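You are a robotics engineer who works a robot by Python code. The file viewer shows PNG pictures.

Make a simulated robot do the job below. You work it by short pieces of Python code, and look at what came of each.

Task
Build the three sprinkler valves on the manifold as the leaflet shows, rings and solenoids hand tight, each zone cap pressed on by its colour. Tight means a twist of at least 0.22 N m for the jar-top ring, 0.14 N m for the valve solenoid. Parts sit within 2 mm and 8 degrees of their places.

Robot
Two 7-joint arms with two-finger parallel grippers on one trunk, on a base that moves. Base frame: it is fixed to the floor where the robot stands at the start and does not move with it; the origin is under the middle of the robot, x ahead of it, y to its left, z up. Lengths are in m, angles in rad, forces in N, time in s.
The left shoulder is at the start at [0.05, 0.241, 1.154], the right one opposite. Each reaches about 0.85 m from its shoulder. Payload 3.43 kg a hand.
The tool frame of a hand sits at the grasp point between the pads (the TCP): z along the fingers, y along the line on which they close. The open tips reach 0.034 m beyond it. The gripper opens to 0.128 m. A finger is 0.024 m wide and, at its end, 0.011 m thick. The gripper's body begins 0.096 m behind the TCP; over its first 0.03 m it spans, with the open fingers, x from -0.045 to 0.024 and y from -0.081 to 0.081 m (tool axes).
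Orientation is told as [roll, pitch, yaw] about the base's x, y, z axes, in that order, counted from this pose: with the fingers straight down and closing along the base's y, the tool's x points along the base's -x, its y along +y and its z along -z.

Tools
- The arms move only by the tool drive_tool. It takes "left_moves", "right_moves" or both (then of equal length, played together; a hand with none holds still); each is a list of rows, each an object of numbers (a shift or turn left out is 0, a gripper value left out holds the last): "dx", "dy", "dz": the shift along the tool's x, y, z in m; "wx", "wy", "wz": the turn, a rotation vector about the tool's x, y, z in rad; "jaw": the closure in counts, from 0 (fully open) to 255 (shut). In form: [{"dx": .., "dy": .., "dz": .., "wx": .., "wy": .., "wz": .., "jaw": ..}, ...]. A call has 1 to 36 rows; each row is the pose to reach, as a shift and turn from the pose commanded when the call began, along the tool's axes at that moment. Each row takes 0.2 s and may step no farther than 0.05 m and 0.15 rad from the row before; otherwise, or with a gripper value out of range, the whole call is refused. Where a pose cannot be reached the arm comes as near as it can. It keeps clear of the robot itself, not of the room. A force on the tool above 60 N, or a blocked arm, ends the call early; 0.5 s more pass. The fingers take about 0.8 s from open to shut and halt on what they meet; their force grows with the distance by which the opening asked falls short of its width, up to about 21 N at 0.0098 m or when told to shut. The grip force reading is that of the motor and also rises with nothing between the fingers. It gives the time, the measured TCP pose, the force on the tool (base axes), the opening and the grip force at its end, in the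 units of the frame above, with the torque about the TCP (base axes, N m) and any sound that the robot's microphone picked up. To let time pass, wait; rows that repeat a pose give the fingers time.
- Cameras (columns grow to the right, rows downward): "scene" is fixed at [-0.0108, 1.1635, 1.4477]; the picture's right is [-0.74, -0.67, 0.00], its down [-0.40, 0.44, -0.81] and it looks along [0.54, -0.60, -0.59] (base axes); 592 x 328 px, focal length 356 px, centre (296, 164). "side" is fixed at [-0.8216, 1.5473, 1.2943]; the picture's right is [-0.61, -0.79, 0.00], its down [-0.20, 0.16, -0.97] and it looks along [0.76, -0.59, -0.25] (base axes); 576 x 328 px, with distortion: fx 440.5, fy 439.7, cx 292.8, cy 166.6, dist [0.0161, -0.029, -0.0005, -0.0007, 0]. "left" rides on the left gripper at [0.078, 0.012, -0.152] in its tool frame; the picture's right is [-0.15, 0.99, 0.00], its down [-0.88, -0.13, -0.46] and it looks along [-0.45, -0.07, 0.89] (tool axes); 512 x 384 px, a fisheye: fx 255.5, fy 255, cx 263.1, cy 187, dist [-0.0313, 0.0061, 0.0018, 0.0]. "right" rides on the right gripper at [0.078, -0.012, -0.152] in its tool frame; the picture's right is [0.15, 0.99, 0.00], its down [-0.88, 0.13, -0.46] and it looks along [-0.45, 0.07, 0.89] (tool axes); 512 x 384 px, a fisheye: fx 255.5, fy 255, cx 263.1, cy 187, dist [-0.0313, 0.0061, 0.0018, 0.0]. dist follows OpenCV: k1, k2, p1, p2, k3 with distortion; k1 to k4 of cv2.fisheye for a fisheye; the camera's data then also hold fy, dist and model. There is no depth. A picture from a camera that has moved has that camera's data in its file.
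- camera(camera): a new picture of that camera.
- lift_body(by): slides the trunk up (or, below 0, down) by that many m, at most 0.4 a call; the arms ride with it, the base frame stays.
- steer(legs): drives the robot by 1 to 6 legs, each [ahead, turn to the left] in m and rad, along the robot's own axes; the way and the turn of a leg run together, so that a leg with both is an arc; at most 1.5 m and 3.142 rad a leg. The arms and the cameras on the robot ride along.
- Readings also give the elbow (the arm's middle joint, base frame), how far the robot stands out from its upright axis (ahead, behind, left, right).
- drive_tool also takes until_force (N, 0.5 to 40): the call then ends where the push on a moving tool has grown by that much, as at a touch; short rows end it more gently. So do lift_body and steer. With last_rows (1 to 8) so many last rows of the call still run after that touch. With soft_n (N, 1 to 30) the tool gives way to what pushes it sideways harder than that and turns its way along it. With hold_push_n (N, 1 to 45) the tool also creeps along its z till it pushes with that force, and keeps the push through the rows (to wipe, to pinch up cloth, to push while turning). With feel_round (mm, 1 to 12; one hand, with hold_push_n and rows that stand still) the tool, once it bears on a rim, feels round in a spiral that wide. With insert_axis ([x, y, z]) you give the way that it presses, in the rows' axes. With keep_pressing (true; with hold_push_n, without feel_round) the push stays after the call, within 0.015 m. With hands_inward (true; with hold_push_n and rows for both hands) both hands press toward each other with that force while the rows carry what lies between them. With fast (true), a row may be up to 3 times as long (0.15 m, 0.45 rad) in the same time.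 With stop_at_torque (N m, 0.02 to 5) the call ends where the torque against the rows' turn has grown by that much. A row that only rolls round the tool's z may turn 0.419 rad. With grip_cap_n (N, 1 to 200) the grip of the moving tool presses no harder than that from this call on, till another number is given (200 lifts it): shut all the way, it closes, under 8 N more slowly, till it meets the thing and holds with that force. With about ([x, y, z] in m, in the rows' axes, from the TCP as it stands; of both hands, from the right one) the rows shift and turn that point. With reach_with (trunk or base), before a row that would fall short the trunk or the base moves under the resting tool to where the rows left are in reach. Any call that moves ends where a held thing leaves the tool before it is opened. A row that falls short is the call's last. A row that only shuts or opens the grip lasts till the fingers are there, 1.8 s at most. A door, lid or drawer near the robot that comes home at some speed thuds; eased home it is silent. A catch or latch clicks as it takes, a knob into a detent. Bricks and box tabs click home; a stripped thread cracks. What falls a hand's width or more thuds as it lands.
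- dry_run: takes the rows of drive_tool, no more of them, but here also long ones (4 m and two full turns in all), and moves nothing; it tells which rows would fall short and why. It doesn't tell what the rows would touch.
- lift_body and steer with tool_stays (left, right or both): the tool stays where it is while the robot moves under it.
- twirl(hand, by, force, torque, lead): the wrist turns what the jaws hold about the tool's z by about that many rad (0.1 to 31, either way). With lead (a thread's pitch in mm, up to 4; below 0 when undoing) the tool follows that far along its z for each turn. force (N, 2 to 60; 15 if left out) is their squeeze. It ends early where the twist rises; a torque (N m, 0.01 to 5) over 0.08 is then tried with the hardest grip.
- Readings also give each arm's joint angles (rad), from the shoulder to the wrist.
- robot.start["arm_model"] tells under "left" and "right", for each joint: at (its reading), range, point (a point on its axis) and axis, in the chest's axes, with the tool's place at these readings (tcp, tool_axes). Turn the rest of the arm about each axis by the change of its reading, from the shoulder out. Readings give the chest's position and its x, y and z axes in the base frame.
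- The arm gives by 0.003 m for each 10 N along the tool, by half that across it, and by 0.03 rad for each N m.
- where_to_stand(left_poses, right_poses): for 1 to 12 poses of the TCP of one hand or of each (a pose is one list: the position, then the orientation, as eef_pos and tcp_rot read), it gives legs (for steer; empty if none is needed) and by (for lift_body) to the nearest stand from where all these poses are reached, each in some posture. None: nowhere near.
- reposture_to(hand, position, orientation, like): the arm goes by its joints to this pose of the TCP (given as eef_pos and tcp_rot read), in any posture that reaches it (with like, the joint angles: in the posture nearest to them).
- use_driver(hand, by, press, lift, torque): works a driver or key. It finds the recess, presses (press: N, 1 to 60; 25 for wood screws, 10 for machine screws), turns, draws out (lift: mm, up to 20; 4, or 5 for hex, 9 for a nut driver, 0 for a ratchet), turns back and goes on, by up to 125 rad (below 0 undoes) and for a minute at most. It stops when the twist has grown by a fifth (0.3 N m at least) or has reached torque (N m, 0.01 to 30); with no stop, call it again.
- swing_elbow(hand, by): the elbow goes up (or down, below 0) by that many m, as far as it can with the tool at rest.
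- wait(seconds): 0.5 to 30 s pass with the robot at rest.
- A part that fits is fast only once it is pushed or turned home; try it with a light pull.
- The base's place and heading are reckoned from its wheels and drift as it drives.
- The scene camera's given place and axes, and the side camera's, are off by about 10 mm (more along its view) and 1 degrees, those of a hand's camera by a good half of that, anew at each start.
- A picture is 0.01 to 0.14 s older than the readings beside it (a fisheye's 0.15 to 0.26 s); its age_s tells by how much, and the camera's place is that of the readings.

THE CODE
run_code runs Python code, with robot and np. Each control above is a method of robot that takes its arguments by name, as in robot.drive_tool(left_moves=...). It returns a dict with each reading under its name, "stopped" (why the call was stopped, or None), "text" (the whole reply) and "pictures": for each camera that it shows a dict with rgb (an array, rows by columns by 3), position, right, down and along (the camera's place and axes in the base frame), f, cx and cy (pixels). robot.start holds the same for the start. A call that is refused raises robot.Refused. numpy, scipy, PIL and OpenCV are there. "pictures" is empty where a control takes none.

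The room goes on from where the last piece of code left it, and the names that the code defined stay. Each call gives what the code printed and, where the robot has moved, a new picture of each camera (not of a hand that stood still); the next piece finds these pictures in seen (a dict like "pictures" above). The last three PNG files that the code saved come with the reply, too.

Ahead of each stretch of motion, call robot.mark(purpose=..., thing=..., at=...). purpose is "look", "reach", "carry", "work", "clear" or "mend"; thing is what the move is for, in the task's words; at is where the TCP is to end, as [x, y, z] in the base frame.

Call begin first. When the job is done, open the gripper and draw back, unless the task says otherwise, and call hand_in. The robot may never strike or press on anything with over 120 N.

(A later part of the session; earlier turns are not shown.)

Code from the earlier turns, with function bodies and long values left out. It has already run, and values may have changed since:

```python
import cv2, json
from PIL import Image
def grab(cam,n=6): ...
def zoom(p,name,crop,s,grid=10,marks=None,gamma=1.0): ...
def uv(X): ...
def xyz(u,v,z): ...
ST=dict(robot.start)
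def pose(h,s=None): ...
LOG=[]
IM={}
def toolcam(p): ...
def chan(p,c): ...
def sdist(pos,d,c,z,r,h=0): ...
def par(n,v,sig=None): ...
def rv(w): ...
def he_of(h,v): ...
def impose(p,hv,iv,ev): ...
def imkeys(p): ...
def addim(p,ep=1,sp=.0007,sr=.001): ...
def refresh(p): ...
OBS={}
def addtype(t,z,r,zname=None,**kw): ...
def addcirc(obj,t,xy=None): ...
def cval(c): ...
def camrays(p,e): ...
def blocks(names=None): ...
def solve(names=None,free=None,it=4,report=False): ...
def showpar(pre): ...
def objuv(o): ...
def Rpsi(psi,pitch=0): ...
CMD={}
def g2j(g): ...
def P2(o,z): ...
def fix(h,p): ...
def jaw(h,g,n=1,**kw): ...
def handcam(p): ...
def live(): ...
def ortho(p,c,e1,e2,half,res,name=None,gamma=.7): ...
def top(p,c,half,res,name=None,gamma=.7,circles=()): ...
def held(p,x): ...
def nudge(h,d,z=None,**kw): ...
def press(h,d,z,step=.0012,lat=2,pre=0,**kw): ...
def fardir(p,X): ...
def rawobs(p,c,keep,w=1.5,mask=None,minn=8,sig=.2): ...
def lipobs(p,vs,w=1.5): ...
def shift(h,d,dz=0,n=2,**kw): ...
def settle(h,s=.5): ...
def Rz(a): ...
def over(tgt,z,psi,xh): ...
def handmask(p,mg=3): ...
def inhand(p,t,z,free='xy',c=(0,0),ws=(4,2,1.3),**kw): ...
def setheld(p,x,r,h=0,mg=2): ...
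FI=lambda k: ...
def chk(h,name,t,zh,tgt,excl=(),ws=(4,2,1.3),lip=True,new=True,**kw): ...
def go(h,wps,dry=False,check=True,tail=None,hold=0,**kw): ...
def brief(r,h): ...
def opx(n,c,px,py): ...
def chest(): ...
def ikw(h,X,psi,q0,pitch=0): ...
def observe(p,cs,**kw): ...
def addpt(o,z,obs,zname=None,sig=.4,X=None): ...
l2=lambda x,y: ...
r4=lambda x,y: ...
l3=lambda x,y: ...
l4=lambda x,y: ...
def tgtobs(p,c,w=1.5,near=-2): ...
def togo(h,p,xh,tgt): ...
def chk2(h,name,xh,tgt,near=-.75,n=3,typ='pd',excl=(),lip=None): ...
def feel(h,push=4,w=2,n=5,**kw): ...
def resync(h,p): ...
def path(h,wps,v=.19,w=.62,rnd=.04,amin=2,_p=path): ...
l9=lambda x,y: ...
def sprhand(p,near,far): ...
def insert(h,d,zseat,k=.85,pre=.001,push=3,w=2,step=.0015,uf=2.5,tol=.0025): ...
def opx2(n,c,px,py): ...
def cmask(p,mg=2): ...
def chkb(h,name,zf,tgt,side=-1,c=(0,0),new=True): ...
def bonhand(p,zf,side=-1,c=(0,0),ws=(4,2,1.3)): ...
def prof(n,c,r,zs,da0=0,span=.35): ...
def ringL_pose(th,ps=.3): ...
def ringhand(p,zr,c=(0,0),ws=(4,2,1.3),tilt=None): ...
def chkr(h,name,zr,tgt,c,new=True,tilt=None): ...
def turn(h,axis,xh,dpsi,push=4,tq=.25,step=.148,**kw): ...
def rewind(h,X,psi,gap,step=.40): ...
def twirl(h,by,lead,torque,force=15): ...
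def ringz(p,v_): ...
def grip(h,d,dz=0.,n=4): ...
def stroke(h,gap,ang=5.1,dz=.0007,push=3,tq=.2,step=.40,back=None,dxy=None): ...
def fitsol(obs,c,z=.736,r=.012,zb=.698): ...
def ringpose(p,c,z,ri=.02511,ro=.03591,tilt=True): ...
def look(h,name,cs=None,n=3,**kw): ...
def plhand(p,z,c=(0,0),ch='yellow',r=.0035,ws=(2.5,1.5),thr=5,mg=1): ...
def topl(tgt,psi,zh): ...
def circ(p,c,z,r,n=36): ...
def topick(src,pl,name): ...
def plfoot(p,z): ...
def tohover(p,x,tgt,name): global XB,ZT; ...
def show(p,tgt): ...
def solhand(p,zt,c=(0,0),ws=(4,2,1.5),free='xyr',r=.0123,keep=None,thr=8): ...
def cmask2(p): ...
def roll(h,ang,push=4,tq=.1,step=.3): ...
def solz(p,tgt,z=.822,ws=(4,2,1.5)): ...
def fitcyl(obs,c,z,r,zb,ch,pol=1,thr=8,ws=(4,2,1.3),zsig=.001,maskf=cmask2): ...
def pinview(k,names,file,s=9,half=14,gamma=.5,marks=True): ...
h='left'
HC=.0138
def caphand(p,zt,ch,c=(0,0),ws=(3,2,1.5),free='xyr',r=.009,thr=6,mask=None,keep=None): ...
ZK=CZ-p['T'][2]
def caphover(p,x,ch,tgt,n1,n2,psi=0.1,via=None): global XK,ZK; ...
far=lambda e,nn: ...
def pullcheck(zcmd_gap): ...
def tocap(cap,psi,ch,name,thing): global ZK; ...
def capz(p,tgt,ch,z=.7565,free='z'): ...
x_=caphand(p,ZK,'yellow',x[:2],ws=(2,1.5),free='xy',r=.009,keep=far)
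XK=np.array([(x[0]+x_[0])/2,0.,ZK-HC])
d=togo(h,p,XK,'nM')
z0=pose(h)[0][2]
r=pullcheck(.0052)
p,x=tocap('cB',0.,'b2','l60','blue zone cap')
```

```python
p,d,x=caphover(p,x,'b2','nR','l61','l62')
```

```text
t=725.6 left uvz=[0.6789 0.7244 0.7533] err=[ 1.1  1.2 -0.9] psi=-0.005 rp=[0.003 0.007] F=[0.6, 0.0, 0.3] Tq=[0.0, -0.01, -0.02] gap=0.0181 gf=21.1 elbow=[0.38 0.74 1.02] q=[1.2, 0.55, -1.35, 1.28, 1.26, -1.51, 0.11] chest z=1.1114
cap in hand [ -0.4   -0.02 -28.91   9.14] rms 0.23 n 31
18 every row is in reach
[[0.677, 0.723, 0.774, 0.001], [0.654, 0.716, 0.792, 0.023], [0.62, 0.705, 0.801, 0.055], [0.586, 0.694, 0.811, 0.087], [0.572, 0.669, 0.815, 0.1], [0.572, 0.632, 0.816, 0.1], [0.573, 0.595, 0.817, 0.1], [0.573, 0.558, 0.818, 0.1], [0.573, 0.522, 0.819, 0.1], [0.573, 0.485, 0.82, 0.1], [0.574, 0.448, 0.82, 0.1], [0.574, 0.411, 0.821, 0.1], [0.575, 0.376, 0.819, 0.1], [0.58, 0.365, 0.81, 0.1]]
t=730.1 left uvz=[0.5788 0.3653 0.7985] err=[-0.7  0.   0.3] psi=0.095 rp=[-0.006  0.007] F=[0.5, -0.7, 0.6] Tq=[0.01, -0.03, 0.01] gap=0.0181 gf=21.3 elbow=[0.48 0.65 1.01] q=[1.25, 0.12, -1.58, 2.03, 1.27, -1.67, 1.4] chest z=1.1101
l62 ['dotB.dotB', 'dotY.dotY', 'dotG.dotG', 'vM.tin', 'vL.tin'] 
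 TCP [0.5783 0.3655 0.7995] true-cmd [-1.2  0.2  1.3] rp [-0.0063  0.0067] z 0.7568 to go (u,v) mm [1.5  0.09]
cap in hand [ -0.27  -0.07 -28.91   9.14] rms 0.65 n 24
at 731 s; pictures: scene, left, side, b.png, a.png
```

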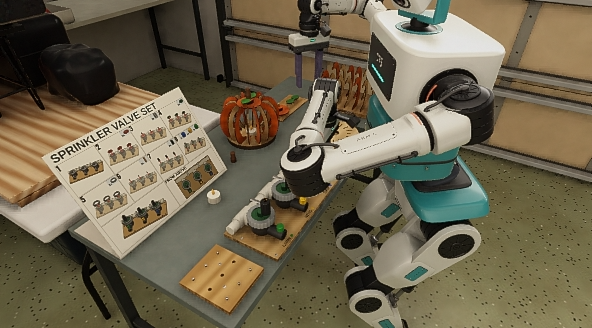

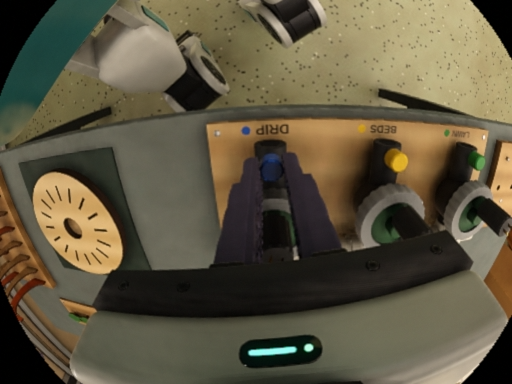

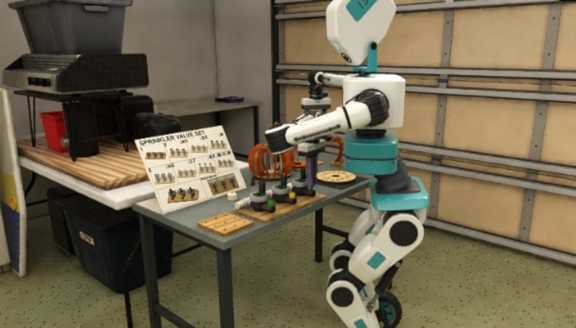

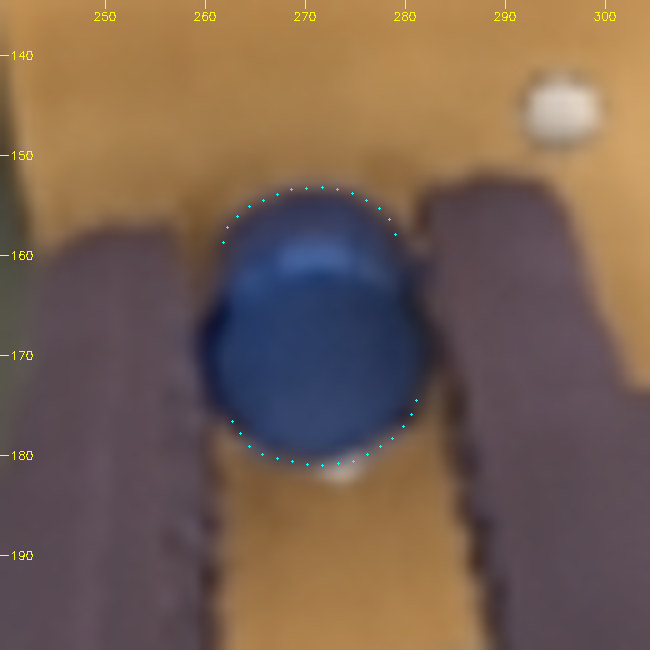

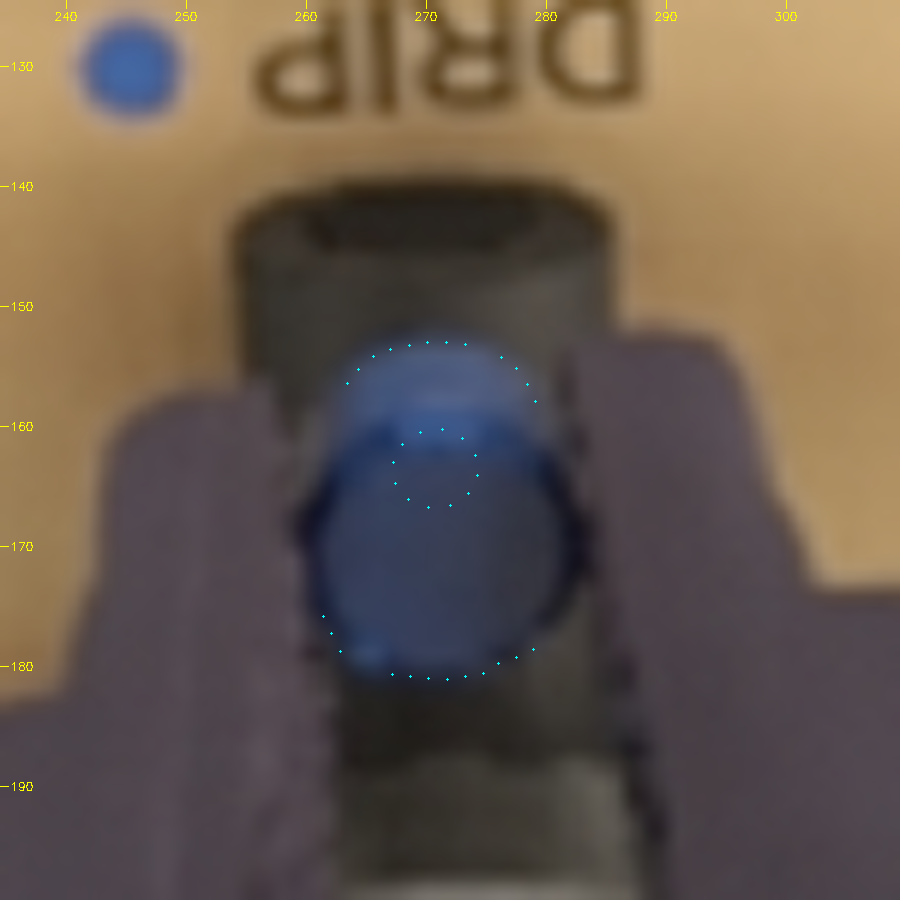

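```python
fix(h,p); press(h,d*.8,.787,lat=2,pre=.0008,step=.0015,until_force=3); settle(h)
p=look(h,'l63'); solve(names=['l63'],free=FI,it=3); d=togo(h,p,XK,'nR'); x2=caphand(p,ZK,'b2',x[:2],ws=(2,1.5),free='xy',r=x[3],keep=far); print(ST['left_mean force'])
zoom(p,'a.png',(235,125,310,200),10,10,gamma=.7,marks=p['he'])
```

```text
t=733.0 left uvz=[0.5805 0.3651 0.7879] err=[ 1.  -0.5  0.9] psi=0.097 rp=[-0.008  0.007] F=[0.2, -1.5, -0.1] Tq=[-0.03, 0.01, 0.0] gap=0.0181 gf=21.0 elbow=[0.48 0.65 1.  ] q=[1.23, 0.12, -1.6, 2.01, 1.24, -1.65, 1.39] chest z=1.1101
l63 ['dotB.dotB', 'dotY.dotY', 'dotG.dotG', 'vM.tin', 'vL.tin'] 
 TCP [0.5801 0.3659 0.7868] true-cmd [ 0.6  0.3 -0.2] rp [-0.0063  0.0063] z 0.7441 to go (u,v) mm [-0.32 -0.3 ]
cap in hand [ -0.27  -0.1  -28.91   9.14] rms 0.56 n 23
[0.28, -0.23, 0.07]
at 733 s; pictures: scene, left, side, a.png
```

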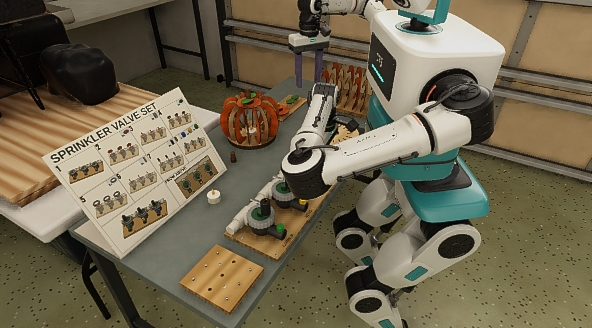

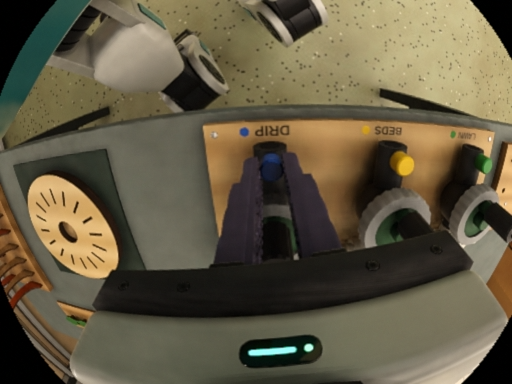

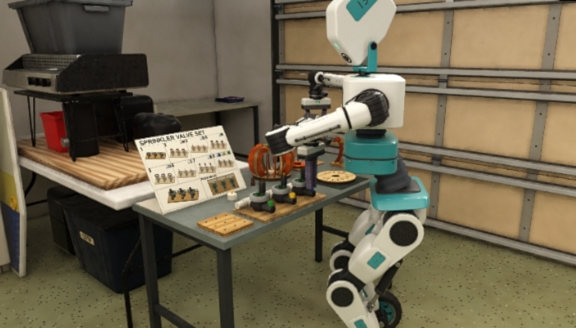

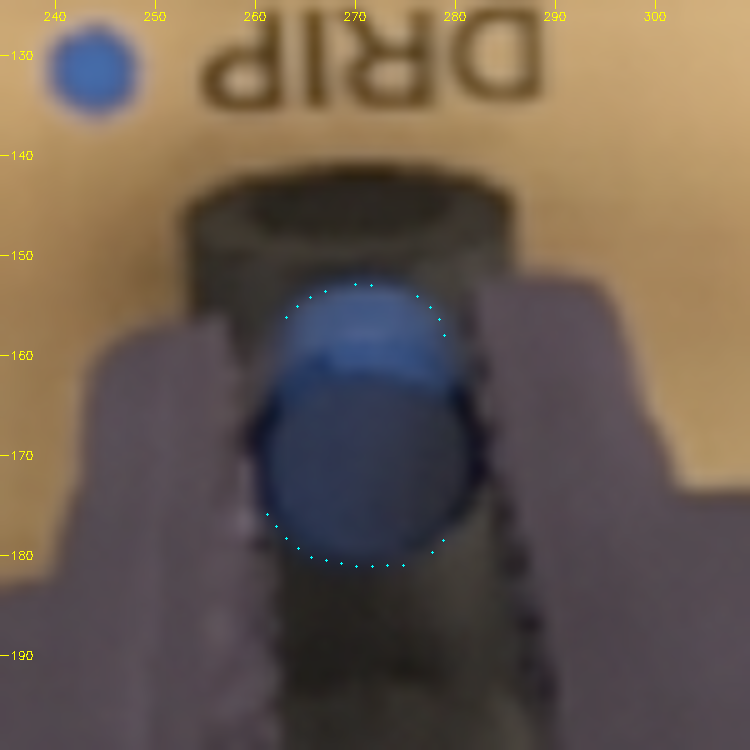

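```python
robot.mark(purpose='work',thing='blue zone cap (press home, light pull)',at=over('nR',.785,.1,XK).tolist())
fix(h,p); r=press(h,d*.0,.778,lat=1,pre=.001,step=.0012,until_force=14); snap='snap' in r['text']; r2=settle(h); snap|='snap' in r2['text']
p=look(h,'l64'); solve(names=['l64'],free=FI,it=3); d=togo(h,p,XK,'nR'); print(snap,ST['left_mean force'])
zoom(p,'a.png',(235,125,310,200),10,10,gamma=.7)
if snap and not r['stopped']:
    z0=pose(h)[0][2]; r=pullcheck(p['T'][2]-.778); print(pose(h)[0][2]-z0)
```

```text
t=735.6 left uvz=[0.5793 0.3666 0.7821] err=[-0.8  0.7  4.1] psi=0.093 rp=[-0.001  0.004] F=[-1.7, -0.5, 12.9] Tq=[-0.05, 0.06, 0.03] gap=0.018 gf=21.2 elbow=[0.48 0.65 1.01] q=[1.22, 0.12, -1.61, 2.0, 1.23, -1.65, 1.39] chest z=1.1101
    ['heard: snap']
l64 ['dotB.dotB', 'dotY.dotY', 'dotG.dotG', 'vM.tin', 'vL.tin'] 
 TCP [0.5802 0.3654 0.7828] true-cmd [ 0.1 -0.5  4.8] rp [-0.0006  0.0046] z 0.7400 to go (u,v) mm [-0.46 -0.  ]
True [-0.6, 0.18, 13.54]
t=736.6 left uvz=[0.5793 0.3666 0.782 ] err=[-0.8  0.7 -0.8] psi=0.093 rp=[0.    0.008] F=[-0.6, 0.9, -0.4] Tq=[-0.05, -0.04, 0.03] gap=0.0181 gf=20.8 elbow=[0.48 0.65 1.  ] q=[1.23, 0.11, -1.61, 2.0, 1.23, -1.65, 1.39] chest z=1.1098
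t=737.7 left uvz=[0.5793 0.3667 0.782 ] err=[-0.8  0.8 -3.8] psi=0.095 rp=[-0.002  0.01 ] F=[0.2, 0.5, -1.4] Tq=[-0.02, -0.04, 0.03] gap=0.0181 gf=20.8 elbow=[0.48 0.65 1.01] q=[1.22, 0.11, -1.61, 2.0, 1.23, -1.65, 1.39] chest z=1.1101
    ["stopped in row 3 (left hand): the force on the tool changed by as much as was asked; the commanded pose now lies on the row's line, as far along as the tool got"]
rose 0.0 mm, force -0.4 [-0.59, 0.11, -0.6]
0.0
at 738 s; pictures: scene, left, side, a.png
```

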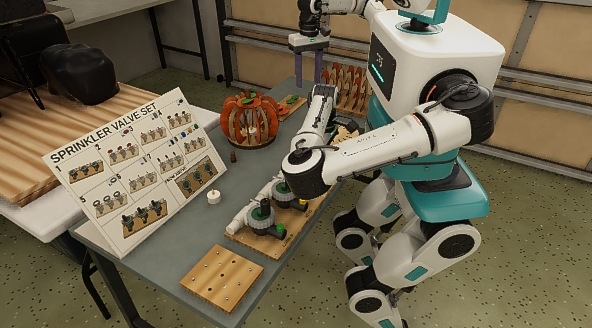

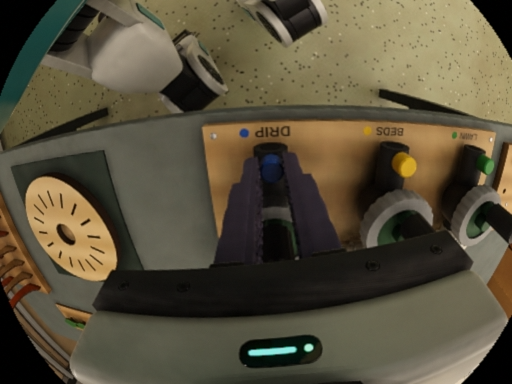

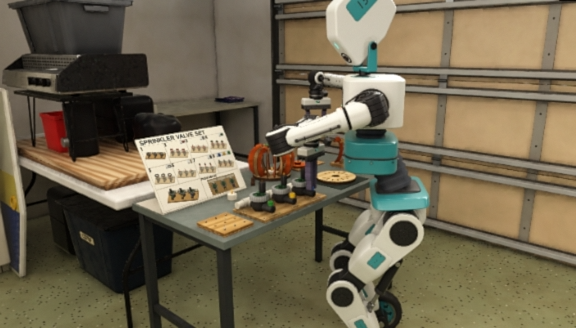

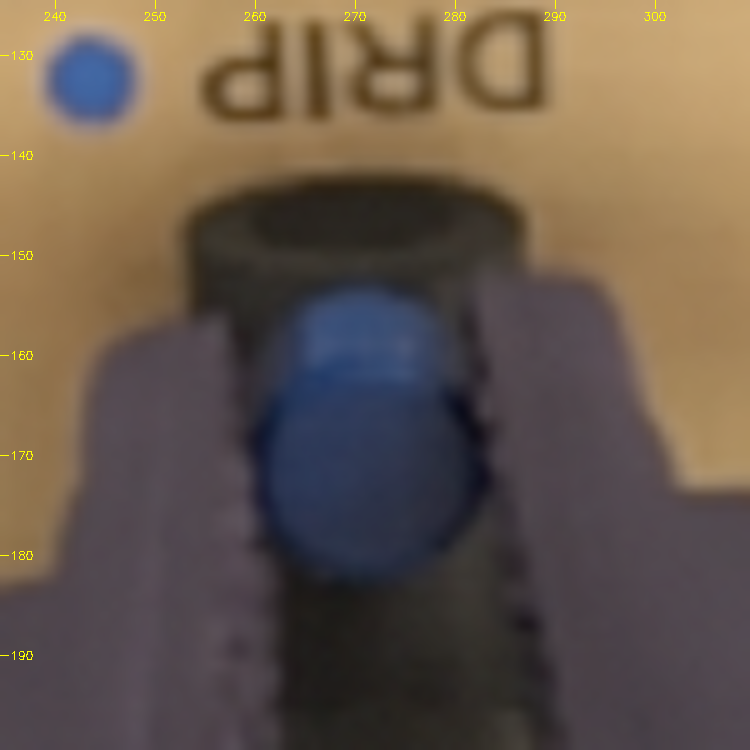

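```python
CMD[h][0]=p['T'].copy(); a=CMD[h][0].copy(); PKL=xyz(.70,.66,.97)
robot.mark(purpose='clear',thing='blue zone cap on its pin',at=PKL.tolist())
jaw(h,.033)
wp=[(xyz(.576,uv(a)[1],.83),None,.04),(xyz(.578,.42,.905),.15,.06),(PKL,.3,.10)]
G=go(h,wp,dry=True,rnd=.02); print(np.array([np.r_[uv(g[:3]),g[3]] for g in G]).round(3).tolist())
go(h,wp,rnd=.02); settle(h,1.)
p=look(h,'l65',n=5); solve(names=['l65'],free=FI,it=3); print([k[1] for k in OBS if k[0]=='l65'])
E=[]
for t_,ch in(('nL','g2'),('nM','yellow'),('nR','b2')): capz(p,t_,ch); E.append(p['he'])
for t_ in('pL','pM','pR'): solz(p,t_); E.append(p['he'])
zoom(p,'a.png',(20,20,300,200),4,0,gamma=.75)
s=grab('scene',6); zoom(s,'b.png',(215,135,350,260),8,0,gamma=.85)
```

```text
t=739.0 left uvz=[0.5793 0.3666 0.782 ] err=[-0.9  1.2 -0.8] psi=0.095 rp=[-0.002  0.01 ] F=[-0.3, 0.2, 0.6] Tq=[0.04, -0.03, 0.02] gap=0.033 gf=0.0 elbow=[0.48 0.65 1.01] q=[1.22, 0.11, -1.61, 2.0, 1.23, -1.65, 1.39] chest z=1.1101
12 every row is in reach
[[0.578, 0.365, 0.804, 0.1], [0.576, 0.373, 0.839, 0.107], [0.577, 0.394, 0.87, 0.127], [0.579, 0.417, 0.899, 0.147], [0.592, 0.448, 0.913, 0.167], [0.609, 0.481, 0.921, 0.188], [0.626, 0.514, 0.93, 0.209], [0.642, 0.547, 0.939, 0.229], [0.659, 0.58, 0.948, 0.25], [0.676, 0.612, 0.957, 0.27], [0.692, 0.645, 0.966, 0.291], [0.7, 0.66, 0.97, 0.3]]
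t=742.4 left uvz=[0.7021 0.6582 0.9688] err=[ 2.1 -1.8 -1.2] psi=0.298 rp=[0.001 0.006] F=[0.5, 0.5, 0.5] Tq=[-0.01, 0.01, -0.02] gap=0.1024 gf=0.0 elbow=[0.42 0.73 1.13] q=[1.62, 0.45, -1.35, 1.35, 1.57, -1.83, 0.61] chest z=1.1106
[('dotB', 'dotB'), ('dotY', 'dotY'), ('dotG', 'dotG'), ('vR', 'tin'), ('vM', 'tin'), ('vL', 'tin')]
l65 nL cap top 0.7604 bottom 0.7466 off [0. 0.] rms 0.23 n 27
l65 nM cap top 0.7567 bottom 0.7429 off [0. 0.] rms 0.19 n 24
l65 nR cap top 0.7570 bottom 0.7432 off [0. 0.] rms 0.28 n 22
pL solenoid top 0.8224 bottom 0.7847 rms 0.35 n 30
pM solenoid top 0.8226 bottom 0.7849 rms 0.47 n 43
pR solenoid top 0.8214 bottom 0.7837 rms 0.19 n 40
at 743 s; pictures: scene, left, side, a.png, b.png
```

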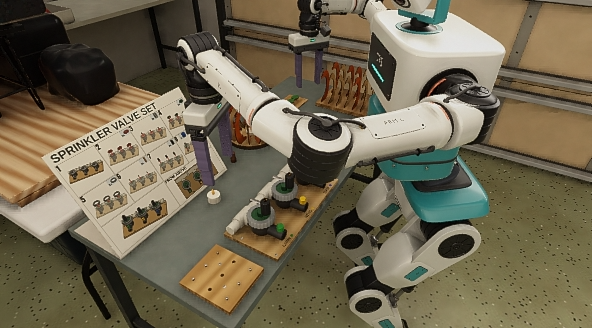

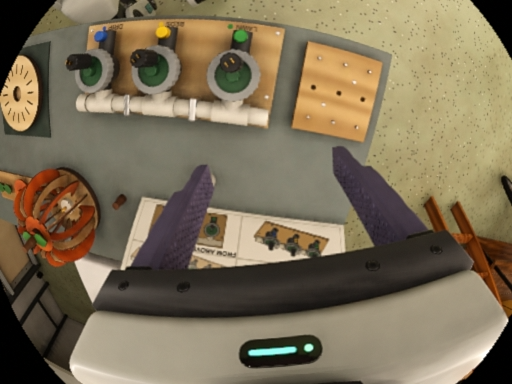

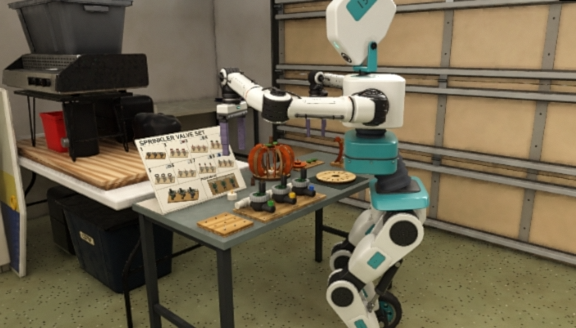

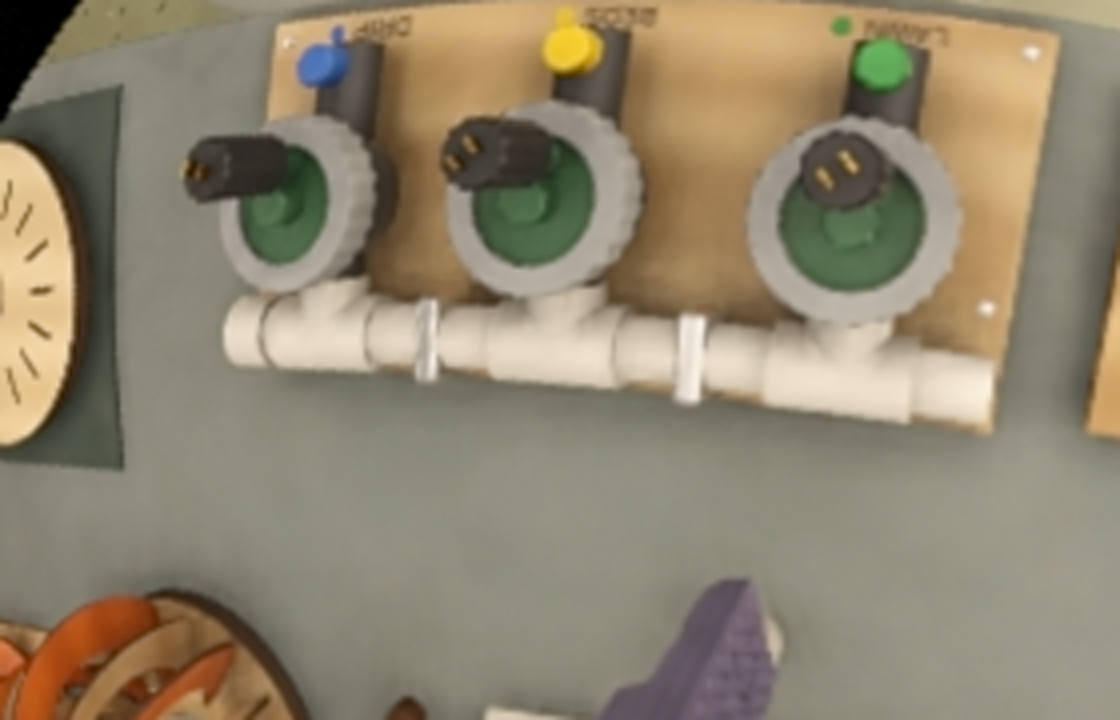

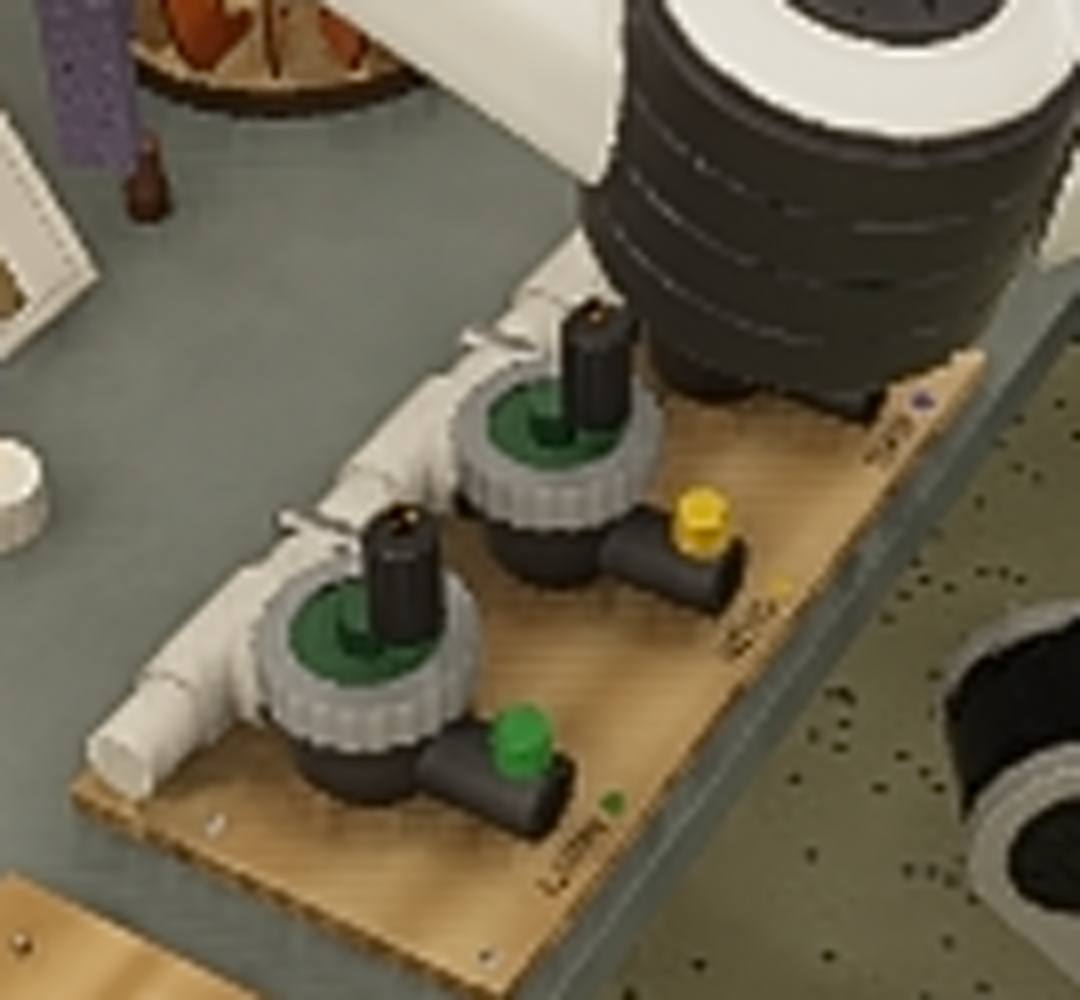

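```python
for n in('l58','l59','l62','l64'): capz(IM[n],'nL','g2')
for n in('l62','l64'): capz(IM[n],'nM','yellow')
for v_ in('vL','vM','vR'): print(v_); ringz(IM['r53'],v_)
print([l for t in LOG for l in t.split('\n') if l.startswith('heard')])
s0=robot.start['pictures']['scene']['rgb']; s1=grab('scene',4)['rgb']
d0_=robot.start['pictures']['side']['rgb']; d1=grab('side',4)['rgb']
f=lambda I,c:cv2.resize(np.clip(I[c[1]:c[3],c[0]:c[2]],0,255).astype(np.uint8),None,fx=1.9,fy=1.9,interpolation=cv2.INTER_CUBIC)
Image.fromarray(np.hstack([f(s0,(40,60,390,328)),f(s1,(40,60,390,328))])).save('a.png')
g=lambda I:cv2.resize(np.clip(I[115:255,120:380],0,255).astype(np.uint8),None,fx=2.5,fy=2.5,interpolation=cv2.INTER_CUBIC)
Image.fromarray(np.hstack([g(d0_),g(d1)])).save('b.png')
```

```text
l58 nL cap top 0.7570 bottom 0.7432 off [0. 0.] rms 0.30 n 45
l59 nL cap top 0.7571 bottom 0.7433 off [0. 0.] rms 0.24 n 43
l62 nL cap top 0.7575 bottom 0.7437 off [0. 0.] rms 0.27 n 35
l64 nL cap top 0.7574 bottom 0.7436 off [0. 0.] rms 0.41 n 34
l62 nM cap top 0.7569 bottom 0.7431 off [0. 0.] rms 0.38 n 46
l64 nM cap top 0.7571 bottom 0.7433 off [0. 0.] rms 0.38 n 49
vL
  z 0.7713 r 0.0252 rms 0.13 n 65
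  z 0.7724 r 0.0365 rms 0.23 n 58
vM
  z 0.7715 r 0.0252 rms 0.16 n 77
  z 0.7715 r 0.0361 rms 0.16 n 23
vR
  z 0.7715 r 0.0251 rms 0.13 n 63
  z 0.7715 r 0.0361 rms 0.25 n 43
['heard: snap', 'heard: snap', 'heard: snap']
at 743 s; pictures: a.png, b.png
```

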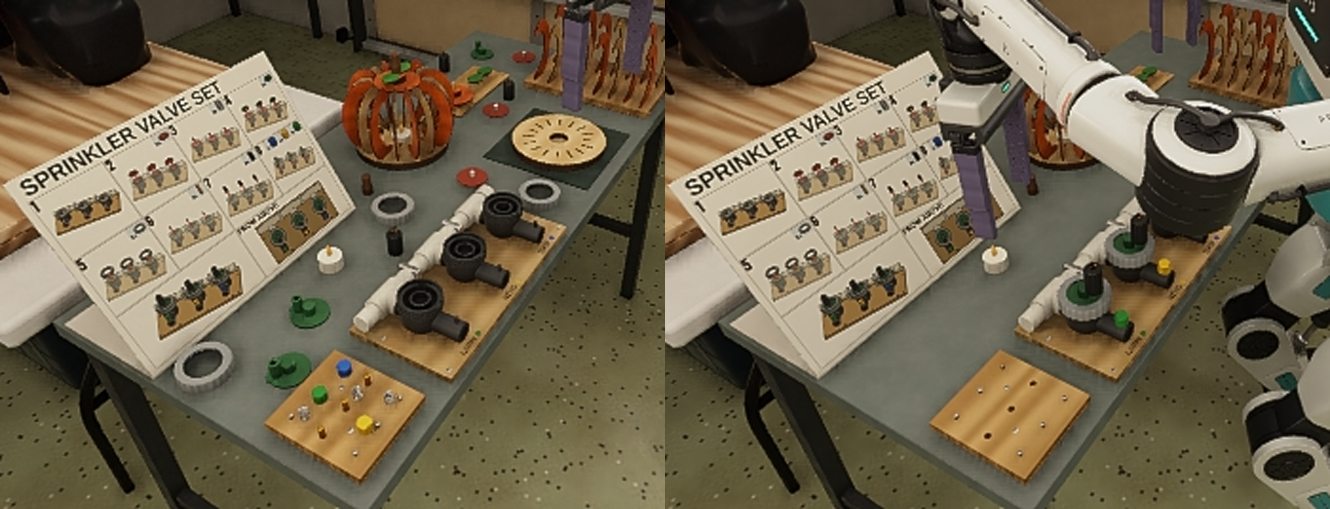

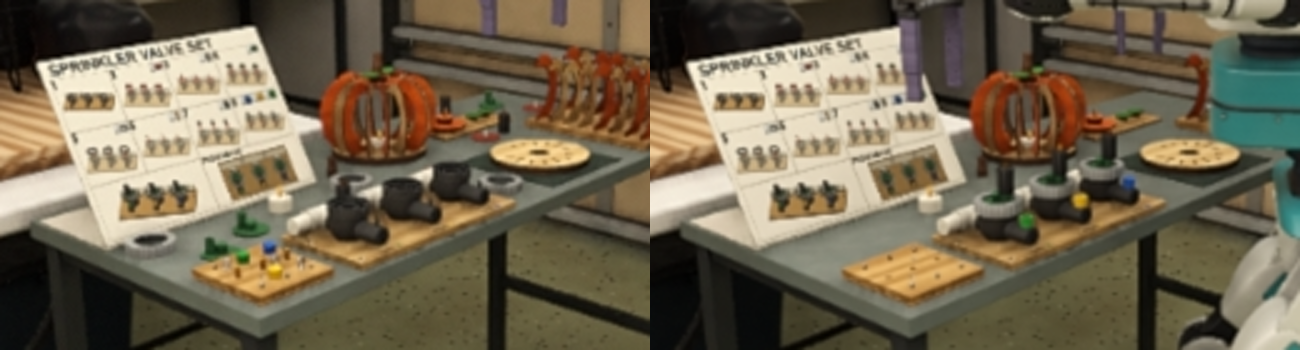

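Request:
hand_in()

```text
Handed in.
```

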